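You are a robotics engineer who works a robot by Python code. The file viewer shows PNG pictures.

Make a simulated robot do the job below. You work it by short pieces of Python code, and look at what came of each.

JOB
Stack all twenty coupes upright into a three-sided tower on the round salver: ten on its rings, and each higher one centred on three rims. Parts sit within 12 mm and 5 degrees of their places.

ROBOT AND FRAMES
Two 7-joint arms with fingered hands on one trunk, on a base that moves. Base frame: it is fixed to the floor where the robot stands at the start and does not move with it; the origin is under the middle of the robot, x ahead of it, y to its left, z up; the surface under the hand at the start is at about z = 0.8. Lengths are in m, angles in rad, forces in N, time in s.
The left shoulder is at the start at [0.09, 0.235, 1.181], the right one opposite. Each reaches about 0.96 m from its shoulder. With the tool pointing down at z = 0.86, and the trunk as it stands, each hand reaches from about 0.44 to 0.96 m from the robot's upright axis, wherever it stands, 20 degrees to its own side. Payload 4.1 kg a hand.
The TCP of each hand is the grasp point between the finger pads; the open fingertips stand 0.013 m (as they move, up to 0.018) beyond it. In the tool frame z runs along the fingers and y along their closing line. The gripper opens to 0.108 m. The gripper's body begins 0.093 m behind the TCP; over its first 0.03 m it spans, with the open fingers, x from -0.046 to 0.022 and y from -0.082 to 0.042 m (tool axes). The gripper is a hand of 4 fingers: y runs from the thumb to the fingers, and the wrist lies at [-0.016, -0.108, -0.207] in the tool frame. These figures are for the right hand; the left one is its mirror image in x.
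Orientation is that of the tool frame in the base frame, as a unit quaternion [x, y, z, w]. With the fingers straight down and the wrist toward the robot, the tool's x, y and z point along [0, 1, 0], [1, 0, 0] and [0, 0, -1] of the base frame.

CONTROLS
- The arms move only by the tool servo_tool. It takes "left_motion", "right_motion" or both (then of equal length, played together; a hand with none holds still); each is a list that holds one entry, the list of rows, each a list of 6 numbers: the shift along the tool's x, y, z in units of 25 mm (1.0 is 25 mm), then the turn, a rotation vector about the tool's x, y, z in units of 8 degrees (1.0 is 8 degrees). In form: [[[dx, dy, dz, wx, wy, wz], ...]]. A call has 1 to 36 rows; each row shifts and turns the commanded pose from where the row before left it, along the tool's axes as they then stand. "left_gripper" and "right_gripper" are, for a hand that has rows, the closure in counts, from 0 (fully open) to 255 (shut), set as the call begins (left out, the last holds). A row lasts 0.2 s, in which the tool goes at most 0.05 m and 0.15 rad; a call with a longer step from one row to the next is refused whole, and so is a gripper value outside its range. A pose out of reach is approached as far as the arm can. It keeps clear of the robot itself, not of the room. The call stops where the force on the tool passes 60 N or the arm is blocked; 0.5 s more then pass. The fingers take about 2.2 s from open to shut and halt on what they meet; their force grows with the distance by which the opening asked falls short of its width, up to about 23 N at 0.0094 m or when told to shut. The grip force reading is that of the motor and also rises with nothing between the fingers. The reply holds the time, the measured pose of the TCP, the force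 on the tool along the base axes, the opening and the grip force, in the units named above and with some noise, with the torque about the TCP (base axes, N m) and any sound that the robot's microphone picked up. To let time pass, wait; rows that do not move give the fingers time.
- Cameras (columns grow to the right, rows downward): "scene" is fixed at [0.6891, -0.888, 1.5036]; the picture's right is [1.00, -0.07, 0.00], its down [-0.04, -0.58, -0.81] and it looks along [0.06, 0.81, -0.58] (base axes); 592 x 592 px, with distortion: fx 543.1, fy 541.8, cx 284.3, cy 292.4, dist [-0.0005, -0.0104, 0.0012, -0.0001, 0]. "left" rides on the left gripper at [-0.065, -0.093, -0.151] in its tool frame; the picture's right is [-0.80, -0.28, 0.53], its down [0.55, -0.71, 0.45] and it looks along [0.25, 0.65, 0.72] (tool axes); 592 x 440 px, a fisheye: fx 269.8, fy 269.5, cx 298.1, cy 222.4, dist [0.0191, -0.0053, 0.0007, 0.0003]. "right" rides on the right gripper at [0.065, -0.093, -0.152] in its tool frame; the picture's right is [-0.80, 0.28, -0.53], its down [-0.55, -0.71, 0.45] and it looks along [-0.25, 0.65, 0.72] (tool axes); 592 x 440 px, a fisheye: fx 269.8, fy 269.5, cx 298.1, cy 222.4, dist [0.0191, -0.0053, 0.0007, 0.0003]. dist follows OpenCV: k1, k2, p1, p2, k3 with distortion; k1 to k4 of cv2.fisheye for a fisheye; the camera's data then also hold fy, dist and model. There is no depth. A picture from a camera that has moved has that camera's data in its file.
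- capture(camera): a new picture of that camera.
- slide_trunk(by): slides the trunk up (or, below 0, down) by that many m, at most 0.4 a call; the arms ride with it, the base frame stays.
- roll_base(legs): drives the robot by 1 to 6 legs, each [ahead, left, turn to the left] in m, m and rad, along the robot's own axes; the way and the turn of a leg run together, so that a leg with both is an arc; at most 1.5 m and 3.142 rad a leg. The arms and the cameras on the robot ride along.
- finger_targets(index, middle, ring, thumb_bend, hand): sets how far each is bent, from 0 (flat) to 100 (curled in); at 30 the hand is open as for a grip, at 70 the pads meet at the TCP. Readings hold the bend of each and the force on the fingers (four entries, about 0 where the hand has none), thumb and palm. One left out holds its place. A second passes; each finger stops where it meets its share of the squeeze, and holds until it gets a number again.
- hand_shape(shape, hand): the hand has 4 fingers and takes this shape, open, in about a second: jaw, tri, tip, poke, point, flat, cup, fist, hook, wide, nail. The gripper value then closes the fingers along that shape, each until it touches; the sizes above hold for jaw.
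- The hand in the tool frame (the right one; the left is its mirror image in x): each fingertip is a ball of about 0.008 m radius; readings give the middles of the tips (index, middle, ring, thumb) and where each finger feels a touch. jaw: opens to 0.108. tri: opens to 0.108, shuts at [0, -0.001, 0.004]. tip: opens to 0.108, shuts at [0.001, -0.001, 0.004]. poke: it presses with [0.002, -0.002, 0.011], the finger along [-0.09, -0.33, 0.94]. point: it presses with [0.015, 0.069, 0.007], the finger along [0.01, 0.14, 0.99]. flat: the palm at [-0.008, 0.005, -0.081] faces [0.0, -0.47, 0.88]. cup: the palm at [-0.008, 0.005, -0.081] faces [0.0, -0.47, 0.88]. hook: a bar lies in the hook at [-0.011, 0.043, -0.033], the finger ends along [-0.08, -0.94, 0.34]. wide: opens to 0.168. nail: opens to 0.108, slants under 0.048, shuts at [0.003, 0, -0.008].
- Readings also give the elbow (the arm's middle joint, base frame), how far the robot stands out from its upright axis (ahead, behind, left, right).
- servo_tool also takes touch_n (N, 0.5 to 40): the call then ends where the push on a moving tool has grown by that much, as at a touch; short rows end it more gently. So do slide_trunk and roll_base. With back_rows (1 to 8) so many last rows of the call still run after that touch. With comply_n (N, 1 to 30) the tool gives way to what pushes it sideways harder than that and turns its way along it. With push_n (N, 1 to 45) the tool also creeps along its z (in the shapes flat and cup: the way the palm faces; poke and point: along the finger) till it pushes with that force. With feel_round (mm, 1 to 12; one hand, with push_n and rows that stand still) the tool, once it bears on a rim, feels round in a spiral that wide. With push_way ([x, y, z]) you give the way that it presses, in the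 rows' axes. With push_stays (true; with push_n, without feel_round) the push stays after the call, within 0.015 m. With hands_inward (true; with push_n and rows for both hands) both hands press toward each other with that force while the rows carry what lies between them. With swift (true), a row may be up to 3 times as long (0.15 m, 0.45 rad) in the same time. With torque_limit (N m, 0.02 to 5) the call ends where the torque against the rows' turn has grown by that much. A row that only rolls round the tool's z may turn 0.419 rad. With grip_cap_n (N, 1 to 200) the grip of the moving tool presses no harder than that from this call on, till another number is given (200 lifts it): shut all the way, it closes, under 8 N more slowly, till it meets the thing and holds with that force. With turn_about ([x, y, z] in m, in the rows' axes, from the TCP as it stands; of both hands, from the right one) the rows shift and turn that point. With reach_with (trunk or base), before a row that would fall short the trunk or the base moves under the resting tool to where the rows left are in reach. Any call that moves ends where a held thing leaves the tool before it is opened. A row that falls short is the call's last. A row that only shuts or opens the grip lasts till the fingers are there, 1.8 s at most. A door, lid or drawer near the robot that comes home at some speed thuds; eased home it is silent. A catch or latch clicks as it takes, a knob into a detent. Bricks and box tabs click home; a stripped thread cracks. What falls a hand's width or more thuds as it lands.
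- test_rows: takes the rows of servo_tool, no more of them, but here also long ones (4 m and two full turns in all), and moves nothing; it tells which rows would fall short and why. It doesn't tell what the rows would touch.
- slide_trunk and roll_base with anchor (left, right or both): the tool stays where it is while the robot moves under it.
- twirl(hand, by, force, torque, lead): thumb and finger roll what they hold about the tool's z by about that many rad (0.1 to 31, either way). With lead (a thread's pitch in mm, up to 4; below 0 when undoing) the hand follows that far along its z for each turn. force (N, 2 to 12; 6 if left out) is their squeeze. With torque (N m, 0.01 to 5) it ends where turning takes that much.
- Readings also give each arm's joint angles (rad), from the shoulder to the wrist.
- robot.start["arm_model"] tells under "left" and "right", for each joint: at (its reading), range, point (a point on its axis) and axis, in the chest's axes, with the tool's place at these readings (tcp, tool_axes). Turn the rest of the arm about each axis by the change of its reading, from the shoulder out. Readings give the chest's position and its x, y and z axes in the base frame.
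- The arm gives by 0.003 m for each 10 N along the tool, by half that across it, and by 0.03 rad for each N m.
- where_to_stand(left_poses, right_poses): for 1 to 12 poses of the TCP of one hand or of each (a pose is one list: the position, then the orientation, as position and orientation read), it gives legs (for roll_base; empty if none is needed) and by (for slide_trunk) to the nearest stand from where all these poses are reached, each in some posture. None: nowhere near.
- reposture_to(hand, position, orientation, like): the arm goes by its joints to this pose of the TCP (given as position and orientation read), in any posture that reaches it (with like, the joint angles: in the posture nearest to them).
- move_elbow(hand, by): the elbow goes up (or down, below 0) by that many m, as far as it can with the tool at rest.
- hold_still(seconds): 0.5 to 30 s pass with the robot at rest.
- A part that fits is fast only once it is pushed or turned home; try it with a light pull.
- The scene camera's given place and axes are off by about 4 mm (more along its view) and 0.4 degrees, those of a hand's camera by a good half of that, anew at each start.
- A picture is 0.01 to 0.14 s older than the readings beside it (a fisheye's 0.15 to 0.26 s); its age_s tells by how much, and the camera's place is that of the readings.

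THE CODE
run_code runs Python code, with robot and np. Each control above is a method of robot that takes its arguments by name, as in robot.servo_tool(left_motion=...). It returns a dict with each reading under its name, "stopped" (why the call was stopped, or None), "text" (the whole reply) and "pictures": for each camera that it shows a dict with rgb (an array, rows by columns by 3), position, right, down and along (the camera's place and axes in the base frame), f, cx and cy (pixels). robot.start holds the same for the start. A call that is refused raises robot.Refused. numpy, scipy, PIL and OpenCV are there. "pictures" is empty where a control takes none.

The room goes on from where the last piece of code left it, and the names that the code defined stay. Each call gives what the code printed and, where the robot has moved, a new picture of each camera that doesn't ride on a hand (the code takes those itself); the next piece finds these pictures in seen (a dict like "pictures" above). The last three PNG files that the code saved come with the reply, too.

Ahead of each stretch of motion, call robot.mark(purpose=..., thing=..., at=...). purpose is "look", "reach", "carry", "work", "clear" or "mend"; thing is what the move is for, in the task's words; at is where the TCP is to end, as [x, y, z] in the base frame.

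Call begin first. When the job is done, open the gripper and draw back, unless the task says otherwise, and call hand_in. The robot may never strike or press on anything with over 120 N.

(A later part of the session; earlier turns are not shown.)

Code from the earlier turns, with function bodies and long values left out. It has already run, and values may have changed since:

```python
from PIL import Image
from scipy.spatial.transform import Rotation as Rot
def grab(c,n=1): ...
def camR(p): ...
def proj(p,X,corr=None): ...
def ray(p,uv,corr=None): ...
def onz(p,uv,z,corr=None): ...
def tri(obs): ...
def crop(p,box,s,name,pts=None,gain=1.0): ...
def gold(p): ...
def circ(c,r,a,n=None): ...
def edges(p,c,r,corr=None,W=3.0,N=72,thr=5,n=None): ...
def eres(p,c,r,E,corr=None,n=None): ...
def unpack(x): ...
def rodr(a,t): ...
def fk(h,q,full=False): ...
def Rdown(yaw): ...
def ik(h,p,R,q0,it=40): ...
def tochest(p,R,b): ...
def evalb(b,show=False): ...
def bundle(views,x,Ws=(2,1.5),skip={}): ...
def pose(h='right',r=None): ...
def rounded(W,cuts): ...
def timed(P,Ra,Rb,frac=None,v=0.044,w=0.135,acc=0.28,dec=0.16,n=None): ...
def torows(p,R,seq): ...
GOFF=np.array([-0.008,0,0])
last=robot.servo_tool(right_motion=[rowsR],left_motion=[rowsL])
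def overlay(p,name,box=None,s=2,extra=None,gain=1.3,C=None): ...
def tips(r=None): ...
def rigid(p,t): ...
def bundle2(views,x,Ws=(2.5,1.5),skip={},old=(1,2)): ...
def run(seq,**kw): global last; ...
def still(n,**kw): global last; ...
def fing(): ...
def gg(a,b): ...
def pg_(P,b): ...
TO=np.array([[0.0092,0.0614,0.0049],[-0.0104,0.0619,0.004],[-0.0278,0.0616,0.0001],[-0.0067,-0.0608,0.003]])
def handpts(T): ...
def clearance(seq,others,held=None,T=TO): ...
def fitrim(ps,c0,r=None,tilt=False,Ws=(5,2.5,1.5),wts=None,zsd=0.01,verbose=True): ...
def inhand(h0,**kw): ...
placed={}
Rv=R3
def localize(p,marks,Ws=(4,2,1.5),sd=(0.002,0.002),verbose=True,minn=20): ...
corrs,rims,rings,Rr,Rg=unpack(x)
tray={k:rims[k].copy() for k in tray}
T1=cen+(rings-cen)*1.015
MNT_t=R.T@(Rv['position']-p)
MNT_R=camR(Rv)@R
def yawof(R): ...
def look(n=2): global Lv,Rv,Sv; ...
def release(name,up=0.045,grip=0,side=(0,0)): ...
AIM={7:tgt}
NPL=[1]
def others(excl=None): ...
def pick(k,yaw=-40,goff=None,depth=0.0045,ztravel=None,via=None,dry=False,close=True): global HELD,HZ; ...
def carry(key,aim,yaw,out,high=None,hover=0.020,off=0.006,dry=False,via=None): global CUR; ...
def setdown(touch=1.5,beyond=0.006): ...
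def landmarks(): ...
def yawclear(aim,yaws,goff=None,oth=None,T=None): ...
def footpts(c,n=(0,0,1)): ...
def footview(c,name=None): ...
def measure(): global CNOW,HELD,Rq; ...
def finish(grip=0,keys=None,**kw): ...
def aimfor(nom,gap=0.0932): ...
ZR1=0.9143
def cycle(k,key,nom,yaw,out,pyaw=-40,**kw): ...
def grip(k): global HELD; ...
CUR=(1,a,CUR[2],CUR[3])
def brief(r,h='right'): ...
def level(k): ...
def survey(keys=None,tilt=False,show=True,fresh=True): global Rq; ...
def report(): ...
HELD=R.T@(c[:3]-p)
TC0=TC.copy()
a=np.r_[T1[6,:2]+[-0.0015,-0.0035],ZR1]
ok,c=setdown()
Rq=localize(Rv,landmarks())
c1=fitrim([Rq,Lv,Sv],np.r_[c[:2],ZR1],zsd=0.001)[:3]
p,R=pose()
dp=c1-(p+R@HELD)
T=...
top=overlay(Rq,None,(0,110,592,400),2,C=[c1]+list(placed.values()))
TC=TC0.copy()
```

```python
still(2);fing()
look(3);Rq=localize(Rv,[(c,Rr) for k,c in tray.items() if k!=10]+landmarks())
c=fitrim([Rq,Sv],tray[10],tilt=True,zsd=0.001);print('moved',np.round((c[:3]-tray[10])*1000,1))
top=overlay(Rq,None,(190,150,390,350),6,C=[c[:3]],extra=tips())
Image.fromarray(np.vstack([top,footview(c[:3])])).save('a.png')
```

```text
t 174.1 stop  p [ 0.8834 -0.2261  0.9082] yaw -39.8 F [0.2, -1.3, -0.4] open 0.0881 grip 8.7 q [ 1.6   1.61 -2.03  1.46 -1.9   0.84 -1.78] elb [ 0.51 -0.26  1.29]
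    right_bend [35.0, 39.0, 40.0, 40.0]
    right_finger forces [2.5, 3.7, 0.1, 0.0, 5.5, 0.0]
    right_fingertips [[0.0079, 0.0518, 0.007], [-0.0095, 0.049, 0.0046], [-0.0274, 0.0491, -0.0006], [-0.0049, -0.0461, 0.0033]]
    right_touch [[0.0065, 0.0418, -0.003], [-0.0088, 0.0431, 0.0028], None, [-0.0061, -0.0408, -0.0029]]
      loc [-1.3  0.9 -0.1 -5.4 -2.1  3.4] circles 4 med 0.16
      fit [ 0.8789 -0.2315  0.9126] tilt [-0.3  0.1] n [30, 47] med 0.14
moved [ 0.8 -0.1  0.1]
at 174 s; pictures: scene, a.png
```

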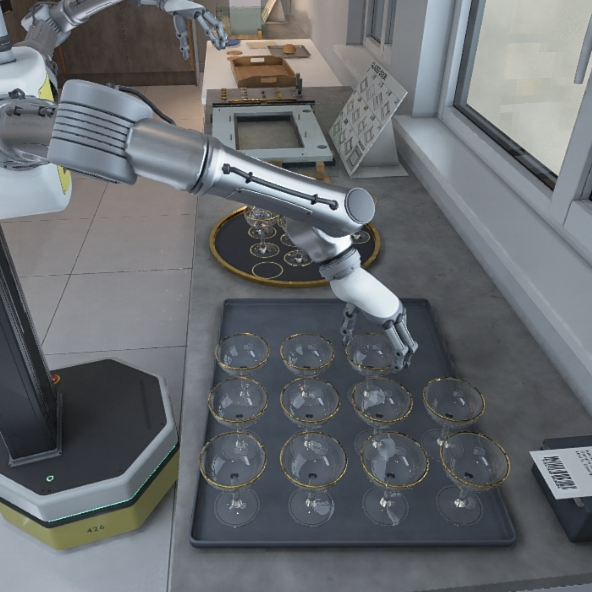

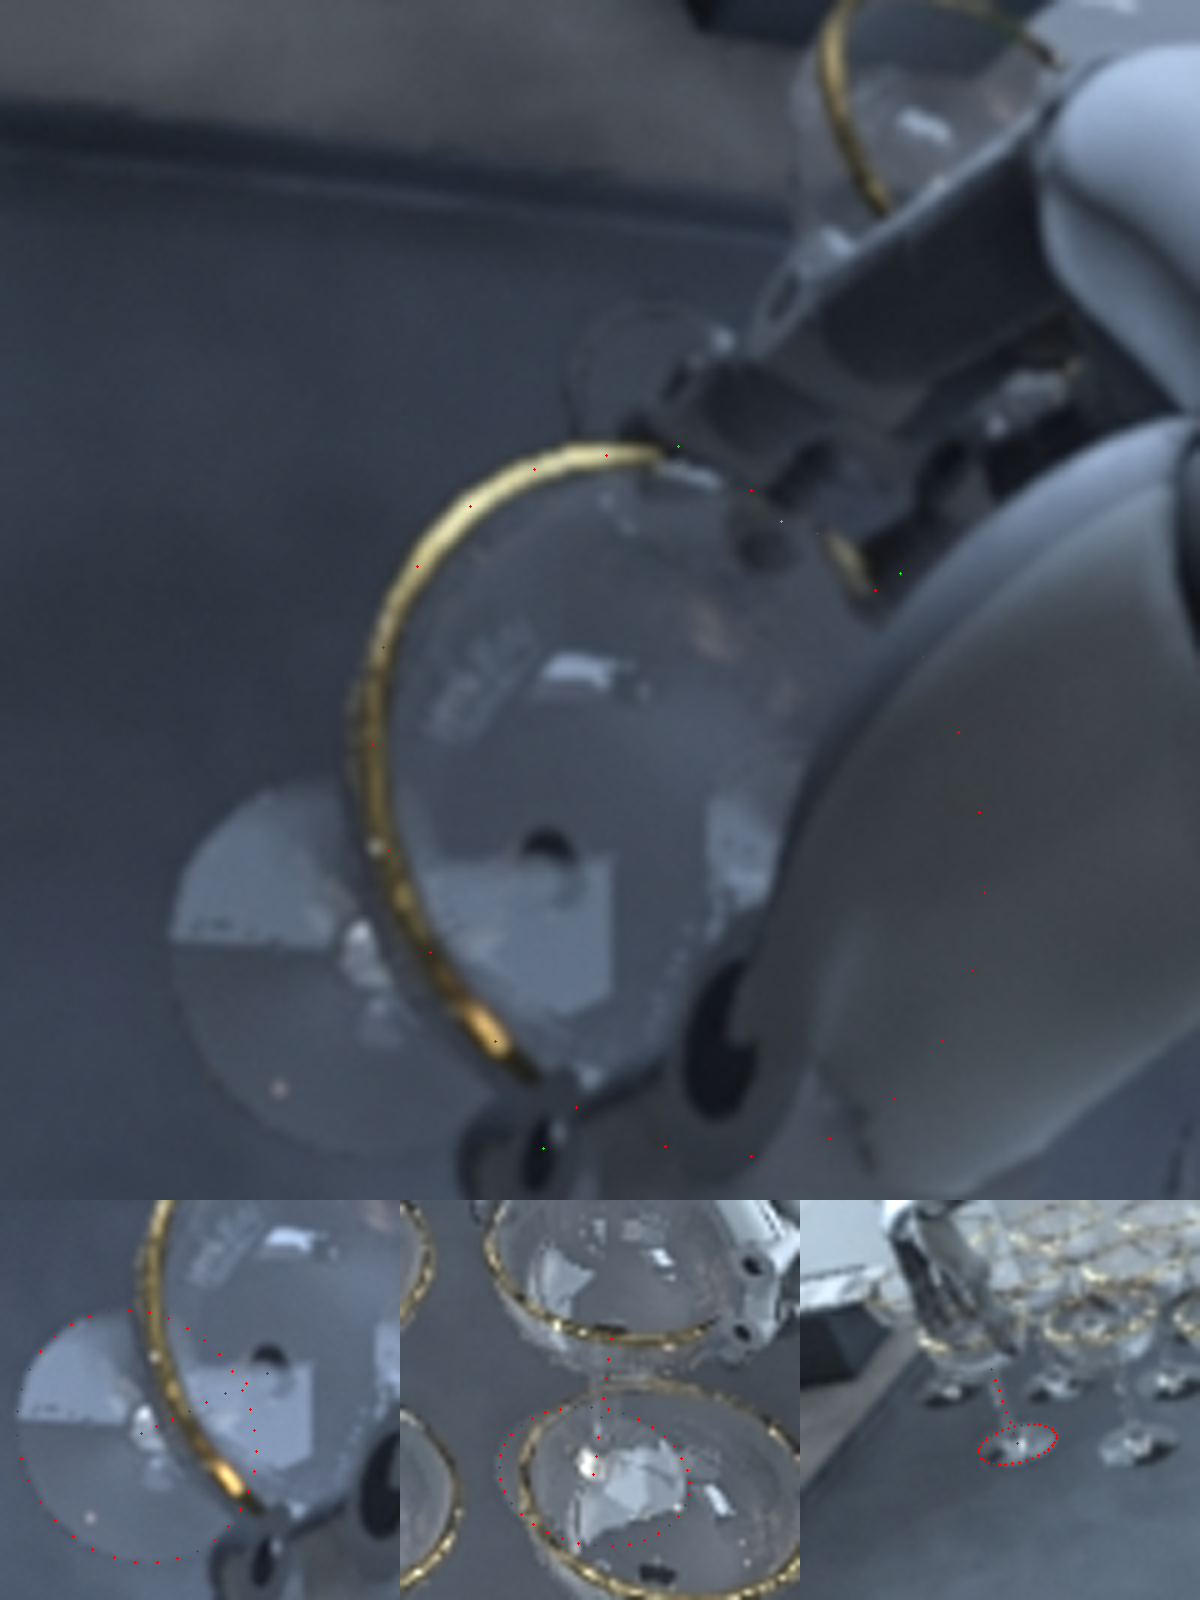

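```python
def grip(k):
    global HELD
    p,R=pose();e=R.T@(tray[k]-p);print('    rim in tool before closing mm',np.round(e*1000,1))
    assert abs(e[1])<0.005 and -0.0105<e[2]<-0.001,e
    def firm():
        f=last['right_finger forces'];return f[4]>2 and sum(v>0.7 for v in f[:3])>=2
    still(2,right_gripper=255,grip_cap_n=8)
    if not firm(): still(2)
    print('    forces',last['right_finger forces'],'bend',last['right_bend'])
    assert 0.070<last['right_opening']<0.092 and firm()
    p,R=pose();HELD=R.T@(tray[k]-p);del tray[k];NPL[0]+=1
def carry(key,aim,yaw,out,high=None,hover=0.020,off=0.006,dry=False,via=None):
    global CUR
    aim=np.array(aim,float);p,R=pose();Rn=Rdown(yaw);o=np.array([np.cos(np.radians(out)),np.sin(np.radians(out)),0])
    pe=aim-Rn@HELD;ph=pe+o*off+[0,0,hover]
    best=None
    for lift,far in ([(0.06,0.05),(0.06,0.10),(0.15,0.025)] if high is None else [high]):
        z1=pe[2]+lift
        B=pe+o*far;B[2]=z1
        A=p+[0,0,min(z1-p[2],0.16)]
        W=[p,A]+(via or [])+[B,ph]
        seq=timed(rounded(W,[(min(0.04+max(0,A[2]-p[2]-0.06)*0.6,0.1),0.08)]+[(0.08,0.08)]*len(via or [])+[(0.06,0.05)]),R,Rn,acc=0.2,dec=0.11)
        cg,cf=clearance(seq,others(),HELD,TC)
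        print('carry',key,(lift,far),'rows',len(seq),'glass',cg.min(),cg[:-4].min(),'fingers',cf.min())
        if cg[:-4].min()>=12 and cg.min()>=8 and cf.min()>=8: best=seq;break
    assert best is not None,(cg,cf)
    t=robot.test_rows(right_motion=[torows(p,R,best)])['text'];assert t.startswith('every row'),t
    if dry: return best
    AIM[key]=aim;CUR=(key,aim,Rn,o)
    robot.mark(purpose='carry',thing=f'coupe {NPL[0]} to its place in the tower',at=[float(v) for v in pe])
    run(best);assert not last['stopped'];assert 0.070<last['right_opening']<0.092
    return measure()
p,R=pose();HELD=R.T@(tray[10]-p);del tray[10];NPL[0]+=1
carry(3,aimfor(np.r_[T1[3,:2],ZR1]),-36,-118.5);fing()
```

```text
aim [0.7221 0.1791 0.9143] shift mm [-1.8 -1.   0. ]
carry 3 (0.06, 0.05) rows 19 glass 13 17 fingers 15
t 179.1 stop  p [0.7246 0.1805 0.9328] yaw -36.0 F [-0.5, -0.3, -1.5] open 0.0858 grip 7.8 q [ 1.8   0.97 -1.84  2.06 -1.91  1.51 -0.79] elb [ 0.65 -0.05  1.32]
    err mm [0.4 1.  2.8] rows 19
      loc [-0.1 -1.3  0.3  2.   1.   2. ] circles 8 med 0.15
      fit [0.7229 0.1722 0.9312] tilt [-0. -0.] n [32] med 0.16
      fit [0.7212 0.1745 0.9361] tilt [ 0. -0.] n [28, 52, 36] med 0.21
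    cam-vs-read [-0.1  0.2 -1.9] seen-expected [ 2.4 -1.5 -3.4] seen-aim [-0.  -5.7 19.4]
    right_bend [35.0, 40.0, 40.0, 42.0]
    right_finger forces [1.9, 4.0, 0.0, 0.0, 5.2, 0.0]
    right_fingertips [[0.0087, 0.0506, 0.0061], [-0.0086, 0.0494, 0.0037], [-0.0274, 0.0491, -0.0006], [-0.0049, -0.0461, 0.0033]]
    right_touch [[0.0068, 0.0416, -0.0032], [-0.0078, 0.0425, 0.0033], None, [-0.0061, -0.0417, -0.0032]]
at 179 s; pictures: scene, a.png
```

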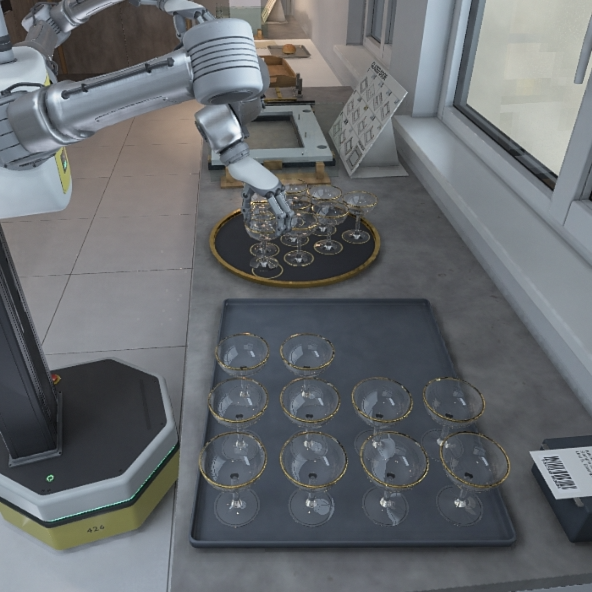

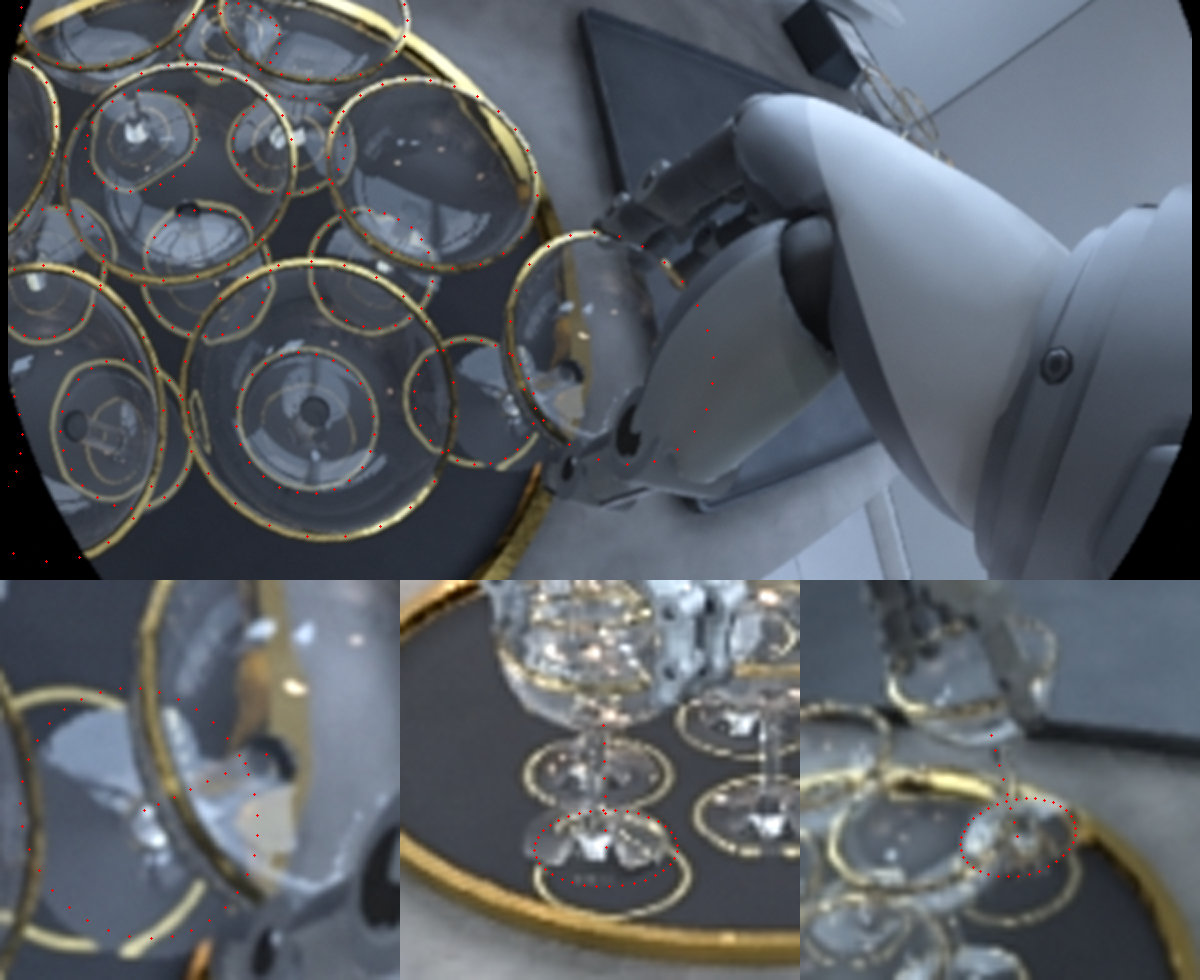

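```python
look(6);Rq=localize(Rv,landmarks())
p,R=pose();g=p+R@HELD
ct=fitrim([Rq,Lv,Sv],np.r_[CNOW[:2],g[2]-0.001],tilt=True,zsd=0.0015,Ws=(4,2,1.5))
def nrm(c): 
    n=np.array([c[3],c[4],1.]);return n/np.linalg.norm(n)
def footview2(c,n,name='a.png',big=True):
    ims=[]
    for p,half,s in (((Rq,50,7),(Sv,35,10),(Lv,35,10)) if big else ((Rq,50,4),(Sv,40,5),(Lv,40,5))):
        u,v=proj(p,c-[0,0,0.075])[0].astype(int);H,W=p['rgb'].shape[:2]
        u=int(np.clip(u,half,W-half));v=int(np.clip(v,half,H-half))
        box=(u-half,v-half,u+half,v+half)
        g=100/np.median(p['img'][box[1]:box[3],box[0]:box[2]])
        ims.append(crop(p,box,s,None,[((255,0,0),proj(p,footpts(c,n)))],gain=g))
    im=np.hstack(ims)
    if name: Image.fromarray(im).save(name)
    return im
footview2(ct[:3],nrm(ct),'a1.png');
```

```text
loc [-0.1 -1.3  0.3  2.   1.   2. ] circles 8 med 0.15
      fit [0.7209 0.175  0.9362] tilt [ 1.7 -1.4] n [30, 53, 36] med 0.19
at 179 s; pictures: none, as the robot has not moved
```

View /workdir/runs/start0/a1.png

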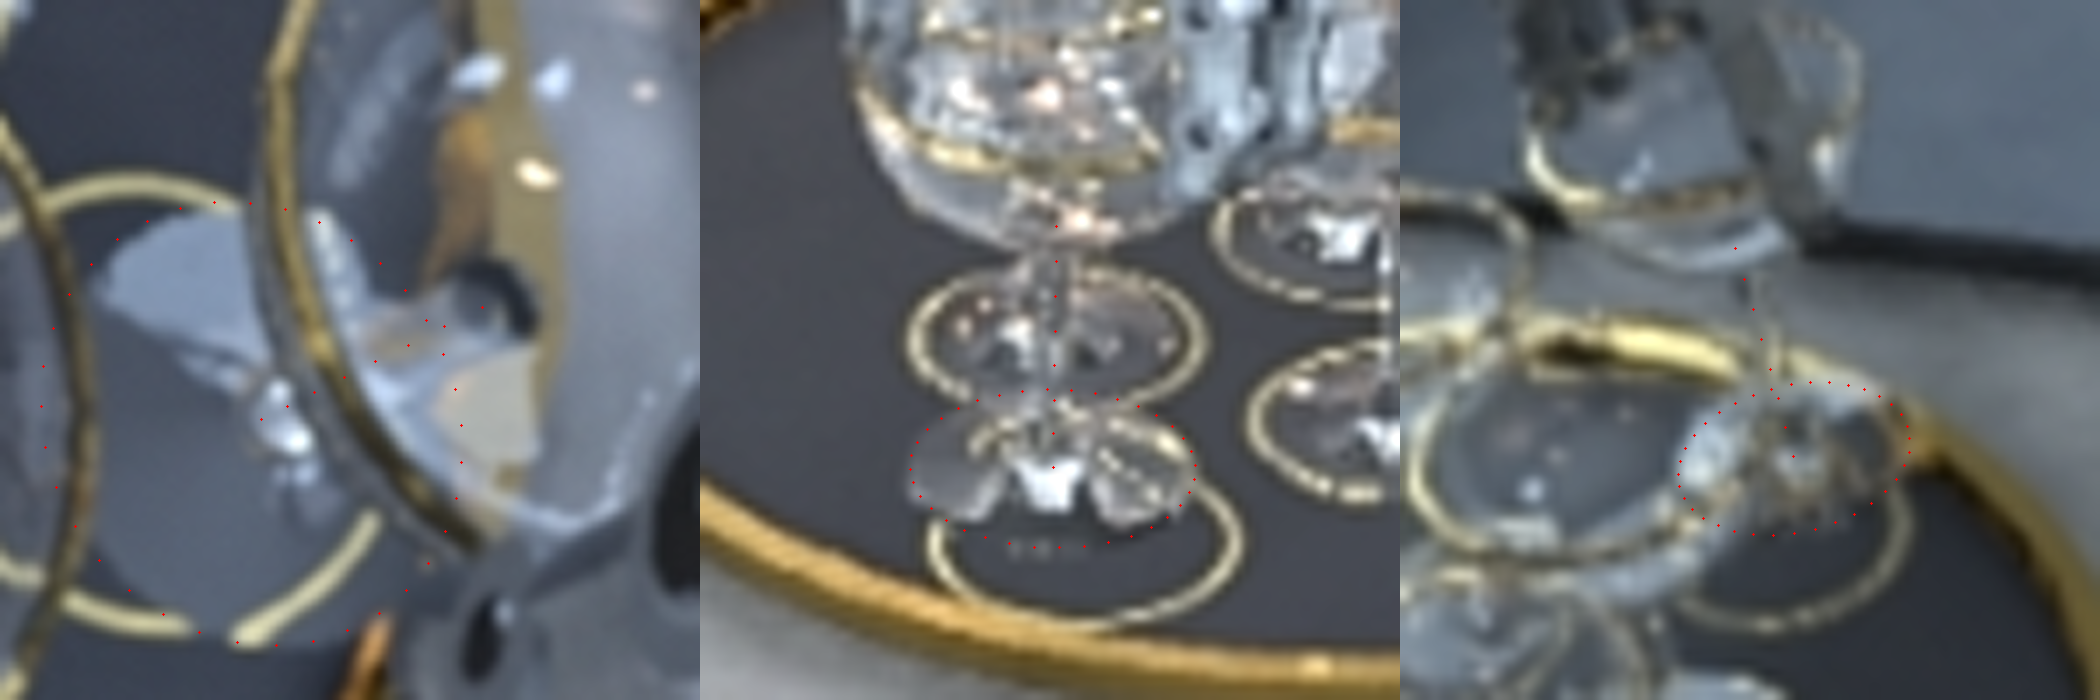

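```python
TILT=np.zeros(2)
def setdown(touch=1.5,beyond=0.006):
    global TILT
    key,aim,Rn,o=CUR;p,R=pose();d=aim-CNOW
    assert np.hypot(*d[:2])<0.014 and -0.03<d[2]<-0.010,d
    n=np.r_[np.radians(TILT),1];rv=np.cross(n/np.linalg.norm(n),[0,0,1.])
    Rs=lambda f:Rot.from_rotvec(rv*f).as_matrix()@Rn
    piv=lambda f:R@HELD-Rs(f)@HELD
    pe=p+d;H=-d[2]
    hs=[H-0.003,H-0.003-(H-0.009)*0.5,0.006,0.0035];fr=[0.25,0.7,0.95,1]
    seq=[(np.r_[p[:2]+d[:2]*f,pe[2]+z]+piv(f),Rs(f)) for z,f in zip(hs,fr)]+[(pe+[0,0,z]+piv(1),Rs(1)) for z in np.arange(0.002,-beyond-1e-6,-0.0014)]
    run(seq,touch_n=touch);TILT=np.zeros(2)
    print('    vs expected contact mm',np.round((pose()[0]-pe-piv(1))*1000,1))
    return bool(last['stopped']) and abs(pose()[0][2]-pe[2])<0.005,CNOW+pose()[0]-p-piv(1)
CNOW=ct[:3];TILT=np.array([2.1,-0.9])
if finish():
    report()
    overlay(Rq,'a.png',(0,60,440,440),2,C=list(placed.values()))
    overlay(Sv,'b.png',(200,160,400,300),6,C=list(placed.values()))
```

```text
t 181.7 stop stopped in row 10 (right hand): the force on the tool change p [0.7254 0.1841 0.9103] yaw -36.1 F [-1.0, -0.3, -1.9] open 0.0858 grip 7.8 q [ 1.76  0.92 -1.86  2.06 -1.97  1.53 -0.71] elb [ 0.67 -0.03  1.3 ]
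    err mm [-0.5 -0.4  4.3] rows 10
    vs expected contact mm [-0.5 -0.4 -0.7]
t 184.4 stop  p [0.7257 0.1848 0.9537] yaw -36.1 F [0.4, -0.8, 0.1] open 0.1081 grip 0.1 q [ 1.83  0.98 -1.81  2.06 -1.87  1.54 -0.81] elb [ 0.65 -0.05  1.33]
    err mm [ 0.3  0.7 -1.6] rows 7
    loc [-0.8 -0.1  1.7  0.6  2.6 -0.1] largest change of the earlier ones mm 0.7
    new 3 [0.7209 0.1793 0.914 ] off aim [-1.2  0.2 -0.3]
7 [0.8806 0.3725 0.914 ] off place mm [0.7 2.7] nearest [92.5 93.7 95.5]
9 [0.9623 0.3265 0.9136] off place mm [1.6 0.5] nearest [ 93.7  94.3 164.2]
8 [0.8819 0.2771 0.9139] off place mm [-0.3 -1. ] nearest [94.3 94.9 95.5]
5 [0.798  0.3238 0.9144] off place mm [-3.4  1.9] nearest [92.4 93.3 93.5]
4 [0.7992 0.4162 0.9142] off place mm [-0.2  2.4] nearest [92.4 92.5 94.6]
1 [0.7155 0.3673 0.9144] off place mm [-5.4  1.4] nearest [92.8 93.3 93.5]
0 [0.7157 0.4608 0.9144] off place mm [-3.   3.1] nearest [ 93.5  94.6 159.8]
2 [0.7186 0.2745 0.9144] off place mm [-4.3  0.4] nearest [92.8 93.5 95.3]
6 [0.8026 0.225  0.9141] off place mm [-1.1 -5.1] nearest [93.6 94.9 97.5]
3 [0.7209 0.1793 0.914 ] off place mm [-4.2 -2.9] nearest [ 93.6  95.3 163.8]
at 184 s; pictures: scene, a.png, b.png
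```

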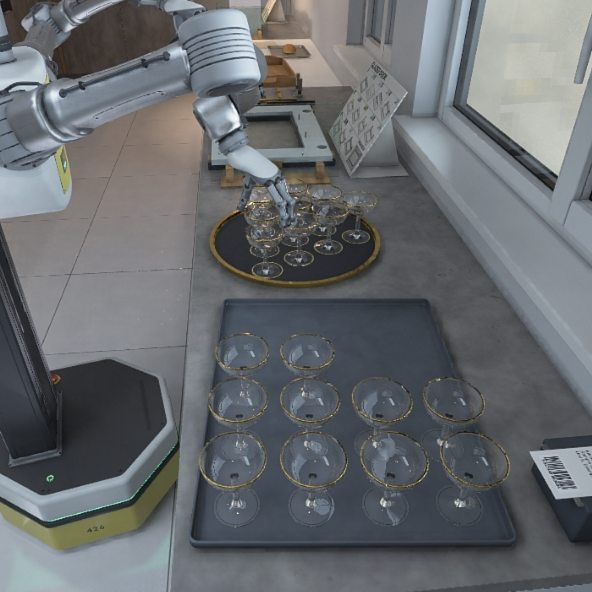

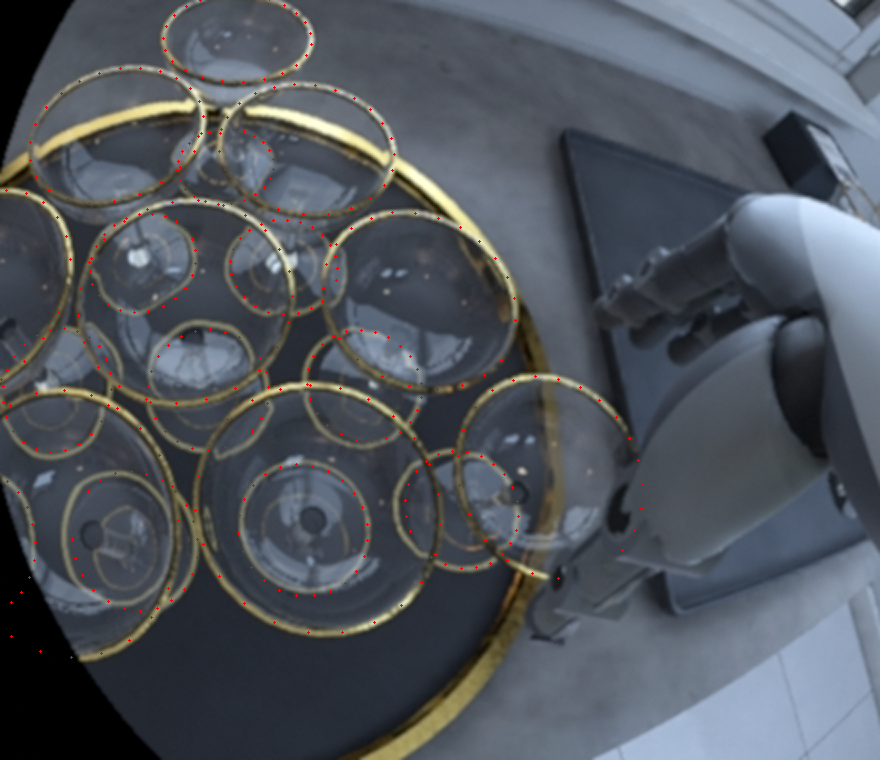

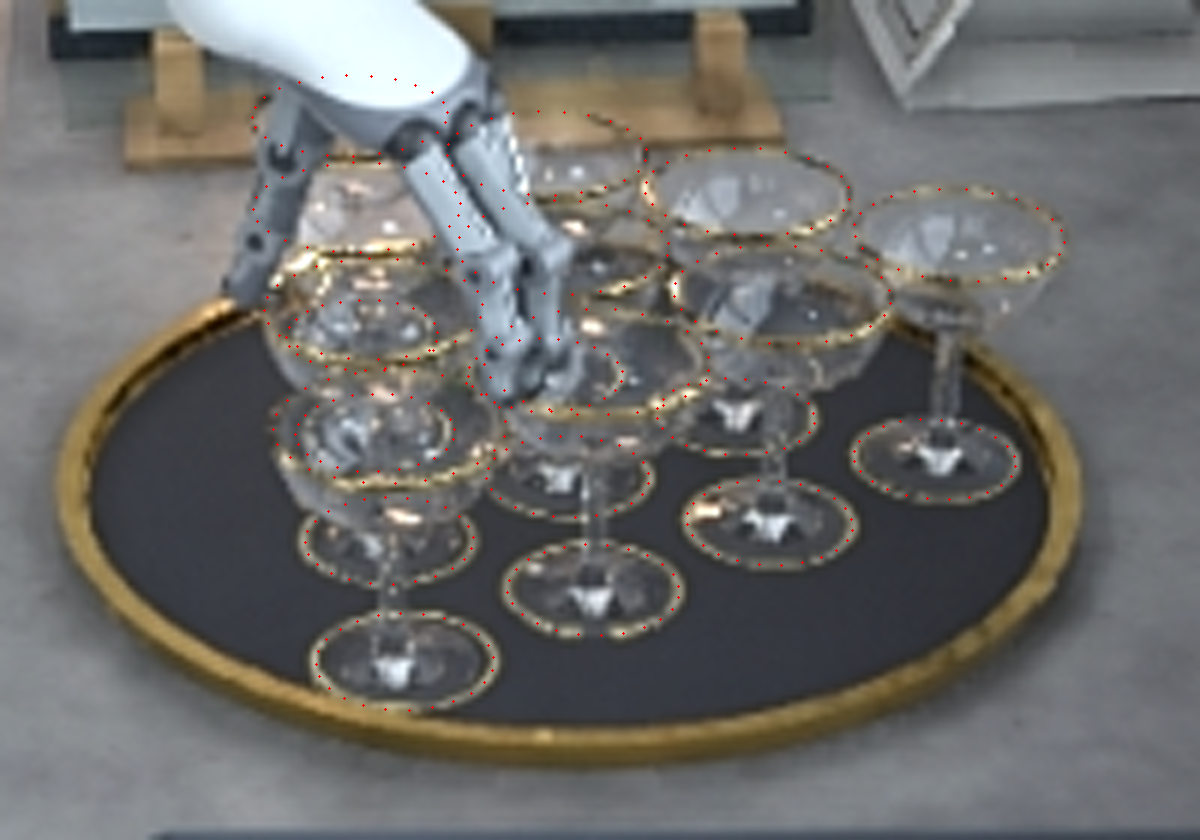

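```python
SUP={(1,'A'):(7,8,9),(1,'B'):(4,5,7),(1,'C'):(5,6,8),(1,'D'):(1,2,5),(1,'E'):(0,1,4),(1,'F'):(2,3,6),
(2,'A'):((1,'A'),(1,'B'),(1,'C')),(2,'E'):((1,'E'),(1,'B'),(1,'D')),(2,'F'):((1,'F'),(1,'C'),(1,'D')),(3,'T'):((2,'A'),(2,'E'),(2,'F'))}
def nominal(k): return rings[k][:2] if isinstance(k,int) else np.mean([nominal(j) for j in SUP[k]],0)
for k in list(SUP)[:6]:
    c=np.mean([placed[j] for j in SUP[k]],0);print(k,c,np.round((c[:2]-nominal(k))*1000,1))
p,R=pose()
for k,yw in ((15,-41),(15,-48),(19,-45),(18,-41),(14,-41)):
    Rn=Rdown(yw);pg=tray[k]-Rn@GOFF-[0,0,0.0045]
    seq=timed(rounded([p,p+[0,-0.1,0.04],[pg[0],pg[1],1.0],pg],[(0.08,0.08),(0.09,0.055)]),R,Rn,dec=0.11)
    print(k,yw,robot.test_rows(right_motion=[torows(p,R,seq)])['text'][:330])
    pc,Rc=tochest(pg,Rn,(0.160,0.2574,0.246,1.169));q,e,P=ik('right',pc,Rc,[1.48,1.34,-2.01,0.95,-1.55,0.74,-2.13]);print('   ',np.round(q,2),round(e,4))
```

```text
(1, 'A') [0.9083 0.3253 0.9138] [0.7 0.7]
(1, 'B') [0.8259 0.3708 0.9142] [-1.   2.3]
(1, 'C') [0.8275 0.2753 0.9141] [-1.6 -1.4]
(1, 'D') [0.744  0.3219 0.9144] [-4.4  1.2]
(1, 'E') [0.7434 0.4147 0.9143] [-2.8  2.3]
(1, 'F') [0.7474 0.2263 0.9142] [-3.2 -2.5]
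15 -41 every row is in reach
right fingertips at the last pose, as now bent (base frame): [[1.031, -0.372, 0.905], [1.02, -0.387, 0.905], [1.009, -0.401, 0.909], [0.93, -0.305, 0.907]]
    [ 1.15  1.37 -1.54  0.66 -1.52  0.79 -2.51] 0.0
15 -48 every row is in reach
right fingertips at the last pose, as now bent (base frame): [[1.027, -0.379, 0.905], [1.015, -0.392, 0.905], [1.002, -0.405, 0.909], [0.935, -0.3, 0.907]]
    [ 1.19  1.35 -1.58  0.64 -1.58  0.85 -2.35] 0.0
19 -45 right hand would fall short: row 20 (row 20: joint 7 at its end (1 is at the shoulder); short by 0.017 m and 0.0 rad; another posture of the arm reaches the last pose; with reach_with the robot looks for a place from which the rows are in reach)
right fingertips at the last pose, as now bent (base frame): [[1.022, -0.482, 0.905]
    [ 1.03  1.15 -2.5   0.05 -0.06  0.84 -2.98] 0.0599
18 -41 every row is in reach
right fingertips at the last pose, as now bent (base frame): [[0.918, -0.47, 0.905], [0.907, -0.484, 0.905], [0.896, -0.498, 0.909], [0.816, -0.402, 0.907]]
    [ 0.91  1.67 -1.46  0.91 -1.37  0.64 -2.62] 0.0
14 -41 every row is in reach
right fingertips at the last pose, as now bent (base frame): [[0.925, -0.364, 0.905], [0.914, -0.379, 0.905], [0.903, -0.393, 0.909], [0.824, -0.297, 0.907]]
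    [ 1.17  1.69 -1.61  1.23 -1.74  0.76 -2.15] 0.0
at 184 s; pictures: scene
```

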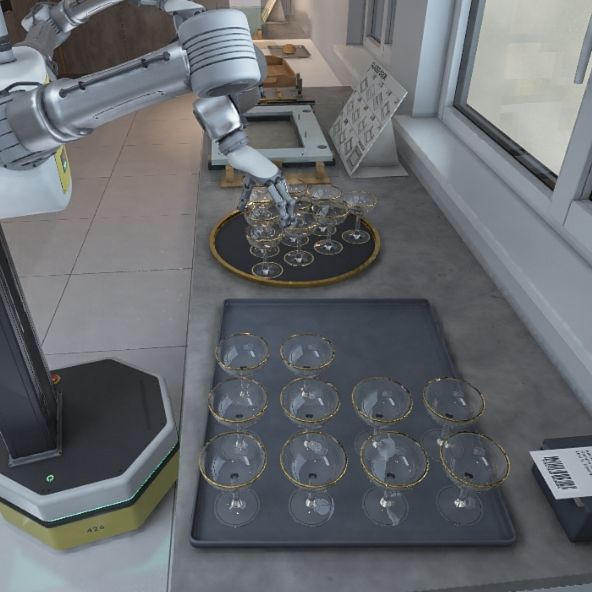

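```python
DH=0.108
def nomfor(k):
    c=np.mean([placed[j] for j in SUP[k]],0);c[2]+=DH;return c
def landmarks(): return [(c,Rr) for c in placed.values()]
def pick(k,yaw=-40,goff=None,depth=0.0045,via=None,dry=False,close=True):
    goff=GOFF if goff is None else np.array(goff)
    p,R=pose();Rn=Rdown(yaw);pg=tray[k]-Rn@goff-[0,0,depth]
    u=(pg-p)*[1,1,0];L=np.linalg.norm(u)
    for dd in (0.10,0.16,0.22,0.28):
        W=[p]+(via if via is not None else [p+u/L*min(dd,0.6*L)+[0,0,0.018]])+[[pg[0],pg[1],1.0],pg]
        seq=timed(rounded(W,[(0.08,0.08)]*(len(W)-3)+[(0.09,0.055)]),R,Rn,dec=0.11)
        ct=clearance(seq,list(placed.values()))[1].min()
        if ct>=20: break
    cg,cf=clearance(seq,others(k));cg2,cf2=clearance(seq,[tray[k]])
    print('pick',k,'rows',len(seq),'finger clearance',cf.min(),'own',cf2.min(),'tower',ct)
    assert cf.min()>=5 and cf2.min()>=2 and ct>=18,(cf,cf2)
    t=robot.test_rows(right_motion=[torows(p,R,seq)])['text'];assert t.startswith('every row'),t
    if dry: return seq
    robot.mark(purpose='reach',thing=f'coupe {NPL[0]+1} on the tray',at=[float(v) for v in pg])
    run(seq,right_gripper=0);assert not last['stopped']
    if close: grip(k)
def measure():
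    global Rq,CNOW,CT
    look(4);p,R=pose()
    pc=Rv['position']-(camR(Rv).T@MNT_R)@MNT_t
    Rq=localize(Rv,landmarks())
    g=pc+R@HELD
    c1=fitrim([Rq],g,zsd=0.0005);CT=fitrim([Rq,Lv,Sv],np.r_[(c1[:2]+g[:2])/2,g[2]],tilt=True,zsd=0.0012,Ws=(4,2,1.5))
    CNOW=CT[:3].copy()
    print('    cam-vs-read',np.round((pc-p)*1000,1),'seen-expected',np.round((CNOW-g)*1000,1),'seen-aim',np.round((CNOW-CUR[1])*1000,1))
    top=overlay(Rq,None,(0,110,592,400),2,C=[CNOW]+list(placed.values()))
    Image.fromarray(np.vstack([np.pad(top,((0,0),(8,8),(0,0))),footview2(CNOW,[0,0,1],None,False)])).save('a.png')
pick(9,-40)
carry((1,'B'),nomfor((1,'B')),-25,-90,off=0.002,high=(0.05,0.02))
```

```text
pick 9 rows 17 finger clearance 13 own 8 tower 30
t 188.8 stop  p [ 0.7755 -0.2194  0.9088] yaw -40.2 F [0.5, 1.2, 0.5] open 0.1081 grip 0.1 q [ 1.58  1.86 -1.97  1.85 -2.09  0.96 -1.62] elb [ 0.43 -0.3   1.29]
    err mm [-1.9 -1.4  0.8] rows 17
    rim in tool before closing mm [-5.7  0.6 -3.7]
t 190.9 stop  p [ 0.7755 -0.2195  0.9084] yaw -40.2 F [0.6, 0.9, 0.2] open 0.0873 grip 7.4 q [ 1.58  1.85 -1.97  1.85 -2.09  0.96 -1.62] elb [ 0.43 -0.3   1.29]
t 191.8 stop  p [ 0.7755 -0.2195  0.9085] yaw -40.2 F [1.2, -0.2, 1.3] open 0.0858 grip 7.6 q [ 1.58  1.86 -1.97  1.85 -2.09  0.96 -1.62] elb [ 0.43 -0.3   1.29]
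    forces [0.1, 5.0, 1.0, 0.1, 5.9, 0.1] bend [36.0, 40.0, 41.0, 40.0]
carry (1, 'B') (0.05, 0.02) rows 24 glass 17 17 fingers 13
t 197.9 stop  p [0.8281 0.3756 1.0378] yaw -25.1 F [0.9, -0.8, -2.1] open 0.0844 grip 7.5 q [ 1.87  0.62 -1.61  1.41 -1.79  1.56 -1.31] elb [0.67 0.09 1.33]
    err mm [ 0.3  1.4 -0.4] rows 24
      loc [-0.5  0.9  0.2  2.   2.3  0.9] circles 9 med 0.19
      fit [0.8244 0.3705 1.0408] tilt [ 0. -0.] n [32] med 0.13
      fit [0.8247 0.3703 1.0413] tilt [1.3 1.6] n [30, 58, 48] med 0.21
    cam-vs-read [ 0.  -0.9 -1. ] seen-expected [-1.5  1.   0.4] seen-aim [-1.2 -0.5 19. ]
at 198 s; pictures: scene, a.png
```

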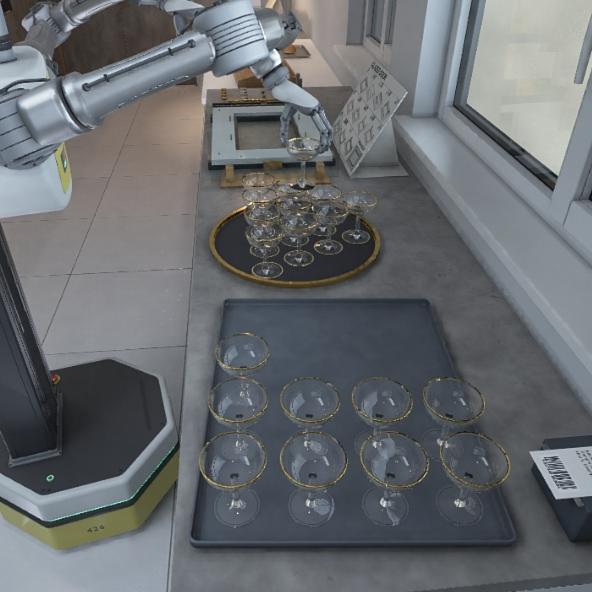

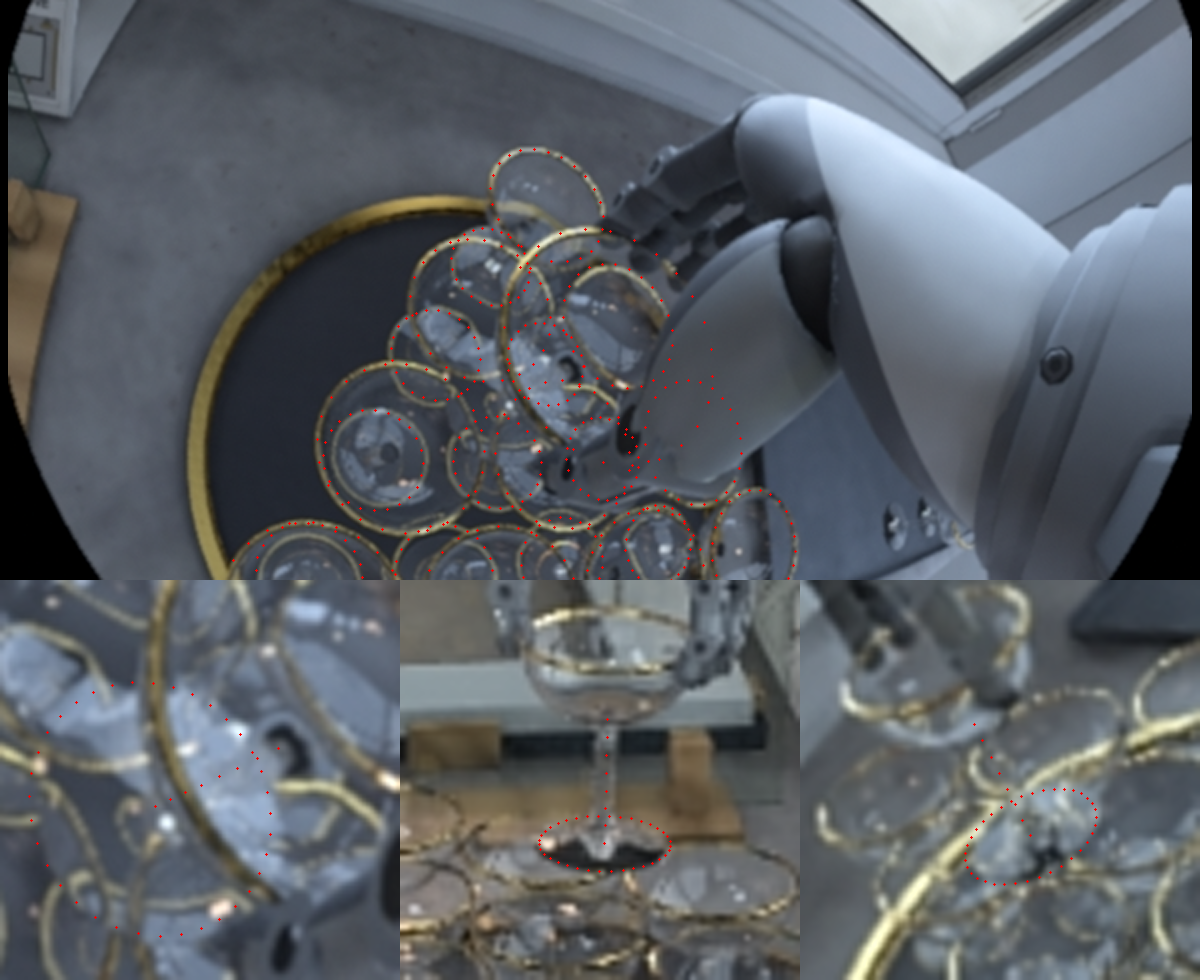

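```python
fing()
TILT=np.array([1.1,1.2])
ok,c=setdown(beyond=0.007);print(ok,c,c-CUR[1])
look(3);Rq=localize(Rv,landmarks());CT=fitrim([Rq,Lv,Sv],c,tilt=True,zsd=0.002,Ws=(4,2,1.5));print(CT[:3]-CUR[1])
footview2(CT[:3],[0,0,1],'a.png');
```

```text
right_bend [37.0, 40.0, 41.0, 41.0]
    right_finger forces [0.0, 5.7, 0.9, 0.1, 6.3, 0.0]
    right_fingertips [[0.008, 0.0504, 0.0058], [-0.0091, 0.0476, 0.0037], [-0.0268, 0.0465, -0.0003], [-0.0049, -0.0462, 0.0023]]
    right_touch [None, [-0.0075, 0.0426, 0.0032], [-0.0238, 0.0423, -0.0028], [-0.0048, -0.0406, -0.003]]
t 200.4 stop stopped in row 10 (right hand): the force on the tool change p [0.8289 0.3779 1.0171] yaw -25.1 F [-0.2, -0.1, 0.3] open 0.0833 grip 7.9 q [ 1.84  0.62 -1.62  1.43 -1.83  1.52 -1.26] elb [0.67 0.09 1.32]
    err mm [-0.5  1.7  4.6] rows 11
    vs expected contact mm [-0.5  1.7 -1.8]
True [0.8254 0.3725 1.0204] [-0.0005  0.0017 -0.0018]
      loc [-1.1  0.7  1.1  2.   2.6  1.7] circles 10 med 0.18
      fit [0.8269 0.3718 1.0213] tilt [0.2 0.7] n [27, 54, 46] med 0.19
[ 0.0009  0.0009 -0.001 ]
at 200 s; pictures: scene
```

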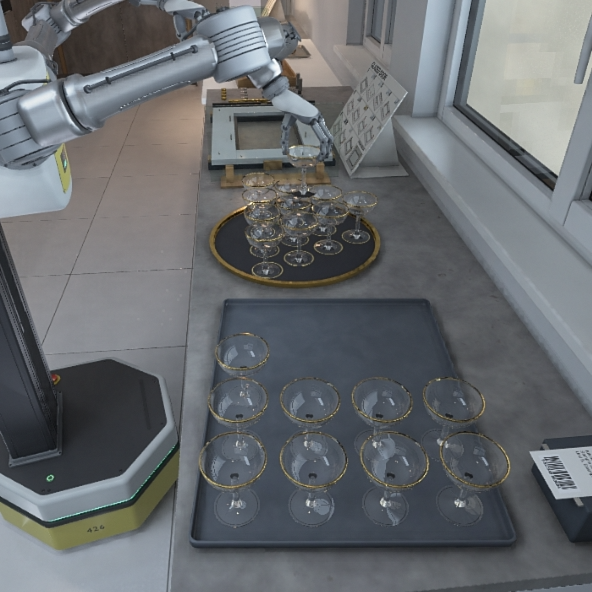

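```python
release('coupe 11 in the tower');print(last['right_fingertips'],last['right_bend'])
placed[(1,'B')]=CT[:3].copy();survey()
c=fitrim([Rq,Lv,Sv],placed[(1,'B')],tilt=True,zsd=0.002,Ws=(2,1.5))
footview2(c[:3],[0,0,1],'a.png');
print(yawclear(aimfor(nomfor((1,'A'))),range(5,35,5)))
```

```text
t 207.1 stop  p [0.8297 0.3758 1.063 ] yaw -25.0 F [-0.1, -0.3, 0.2] open 0.1029 grip 0.0 q [ 1.9   0.64 -1.6   1.39 -1.78  1.57 -1.34] elb [0.66 0.09 1.34]
    err mm [ 0.8 -2.1  0.9] rows 7
[[0.0082, 0.061, 0.0043], [-0.0102, 0.0629, 0.0043], [-0.0266, 0.062, 0.0], [-0.0068, -0.0611, 0.0025]] [31.0, 30.0, 30.0, 32.0]
    loc [0.1 0.3 1.6 3.8 1.4 0.6] largest change of the earlier ones mm 0.6
    new (1, 'B') [0.8269 0.3715 1.0214] off aim [ 1.   0.6 -0.8]
      fit [0.827  0.3714 1.0213] tilt [0.2 0.4] n [53, 56, 59] med 0.21
aim [0.9085 0.325  1.022 ] shift mm [0. 0. 0.]
[(5, np.float64(1.6)), (10, np.float64(6.7)), (15, np.float64(11.9)), (20, np.float64(17.2)), (25, np.float64(21.3)), (30, np.float64(25.4))]
at 207 s; pictures: scene
```

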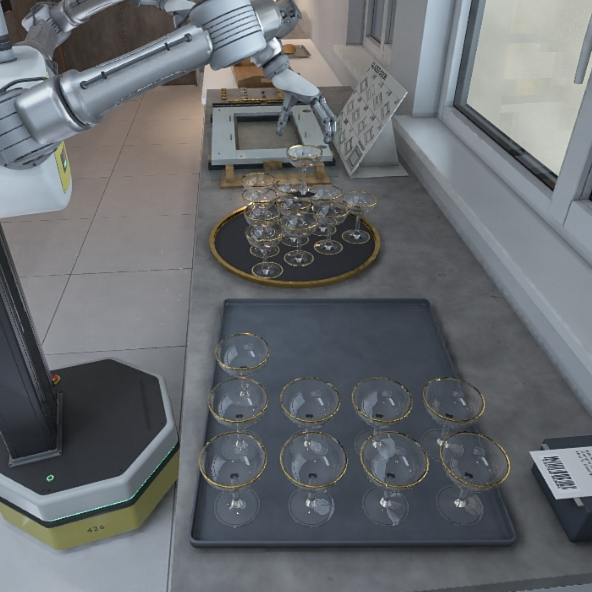

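```python
DH=0.1072;GOFF=np.array([-0.009,0,0])
def cycle(k,key,yaw,out,pyaw=-40,**kw):
    aim=aimfor(nomfor(key))
    yc=yawclear(aim,[yaw]) ;print('open-finger clearance at place',yc);assert yc[0][1]>7
    pick(k,pyaw,depth=0.005)
    carry(key,aim,yaw,out,**kw)
cycle(8,(1,'A'),18,-28.5,pyaw=-36)
```

```text
aim [0.9085 0.325  1.0212] shift mm [0. 0. 0.]
open-finger clearance at place [(18, np.float64(14.1))]
pick 8 rows 22 finger clearance 18 own 8 tower 32
t 212.5 stop  p [ 0.6741 -0.209   0.9042] yaw -35.8 F [-0.3, -0.2, -0.6] open 0.1029 grip 0.0 q [ 1.59  2.1  -2.    2.16 -2.23  0.97 -1.61] elb [ 0.34 -0.32  1.29]
    err mm [ 2.1  0.9 -3.3] rows 22
    rim in tool before closing mm [-10.9  -1.2  -8.3]
t 214.2 stop  p [ 0.6741 -0.2089  0.9041] yaw -35.8 F [-0.4, 0.7, 0.6] open 0.0757 grip 8.1 q [ 1.59  2.1  -2.    2.16 -2.23  0.97 -1.61] elb [ 0.34 -0.32  1.29]
    forces [2.2, 0.9, 1.2, 0.0, 4.1, 0.0] bend [44.0, 40.0, 43.0, 42.0]
carry (1, 'A') (0.06, 0.05) rows 25 glass 15 17 fingers 19
t 220.5 stop  p [0.9114 0.3305 1.0336] yaw 17.7 F [-0.3, 0.0, -0.2] open 0.0741 grip 7.9 q [ 1.72  0.87 -1.55  1.36 -1.75  1.02 -2.24] elb [ 0.67 -0.02  1.3 ]
    err mm [-0.  -2.5  0.8] rows 25
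      loc [-2.3 -1.6  1.4  4.3  1.4  1. ] circles 9 med 0.22
      fit [0.9138 0.322  1.0418] tilt [ 0. -0.] n [26] med 0.14
      fit [0.9133 0.322  1.042 ] tilt [1.5 0.2] n [29, 32, 56] med 0.19
    cam-vs-read [ 0.2 -0.1 -0.2] seen-expected [-0.5  2.5  0.1] seen-aim [ 4.9 -3.  20.8]
at 220 s; pictures: scene, a.png
```

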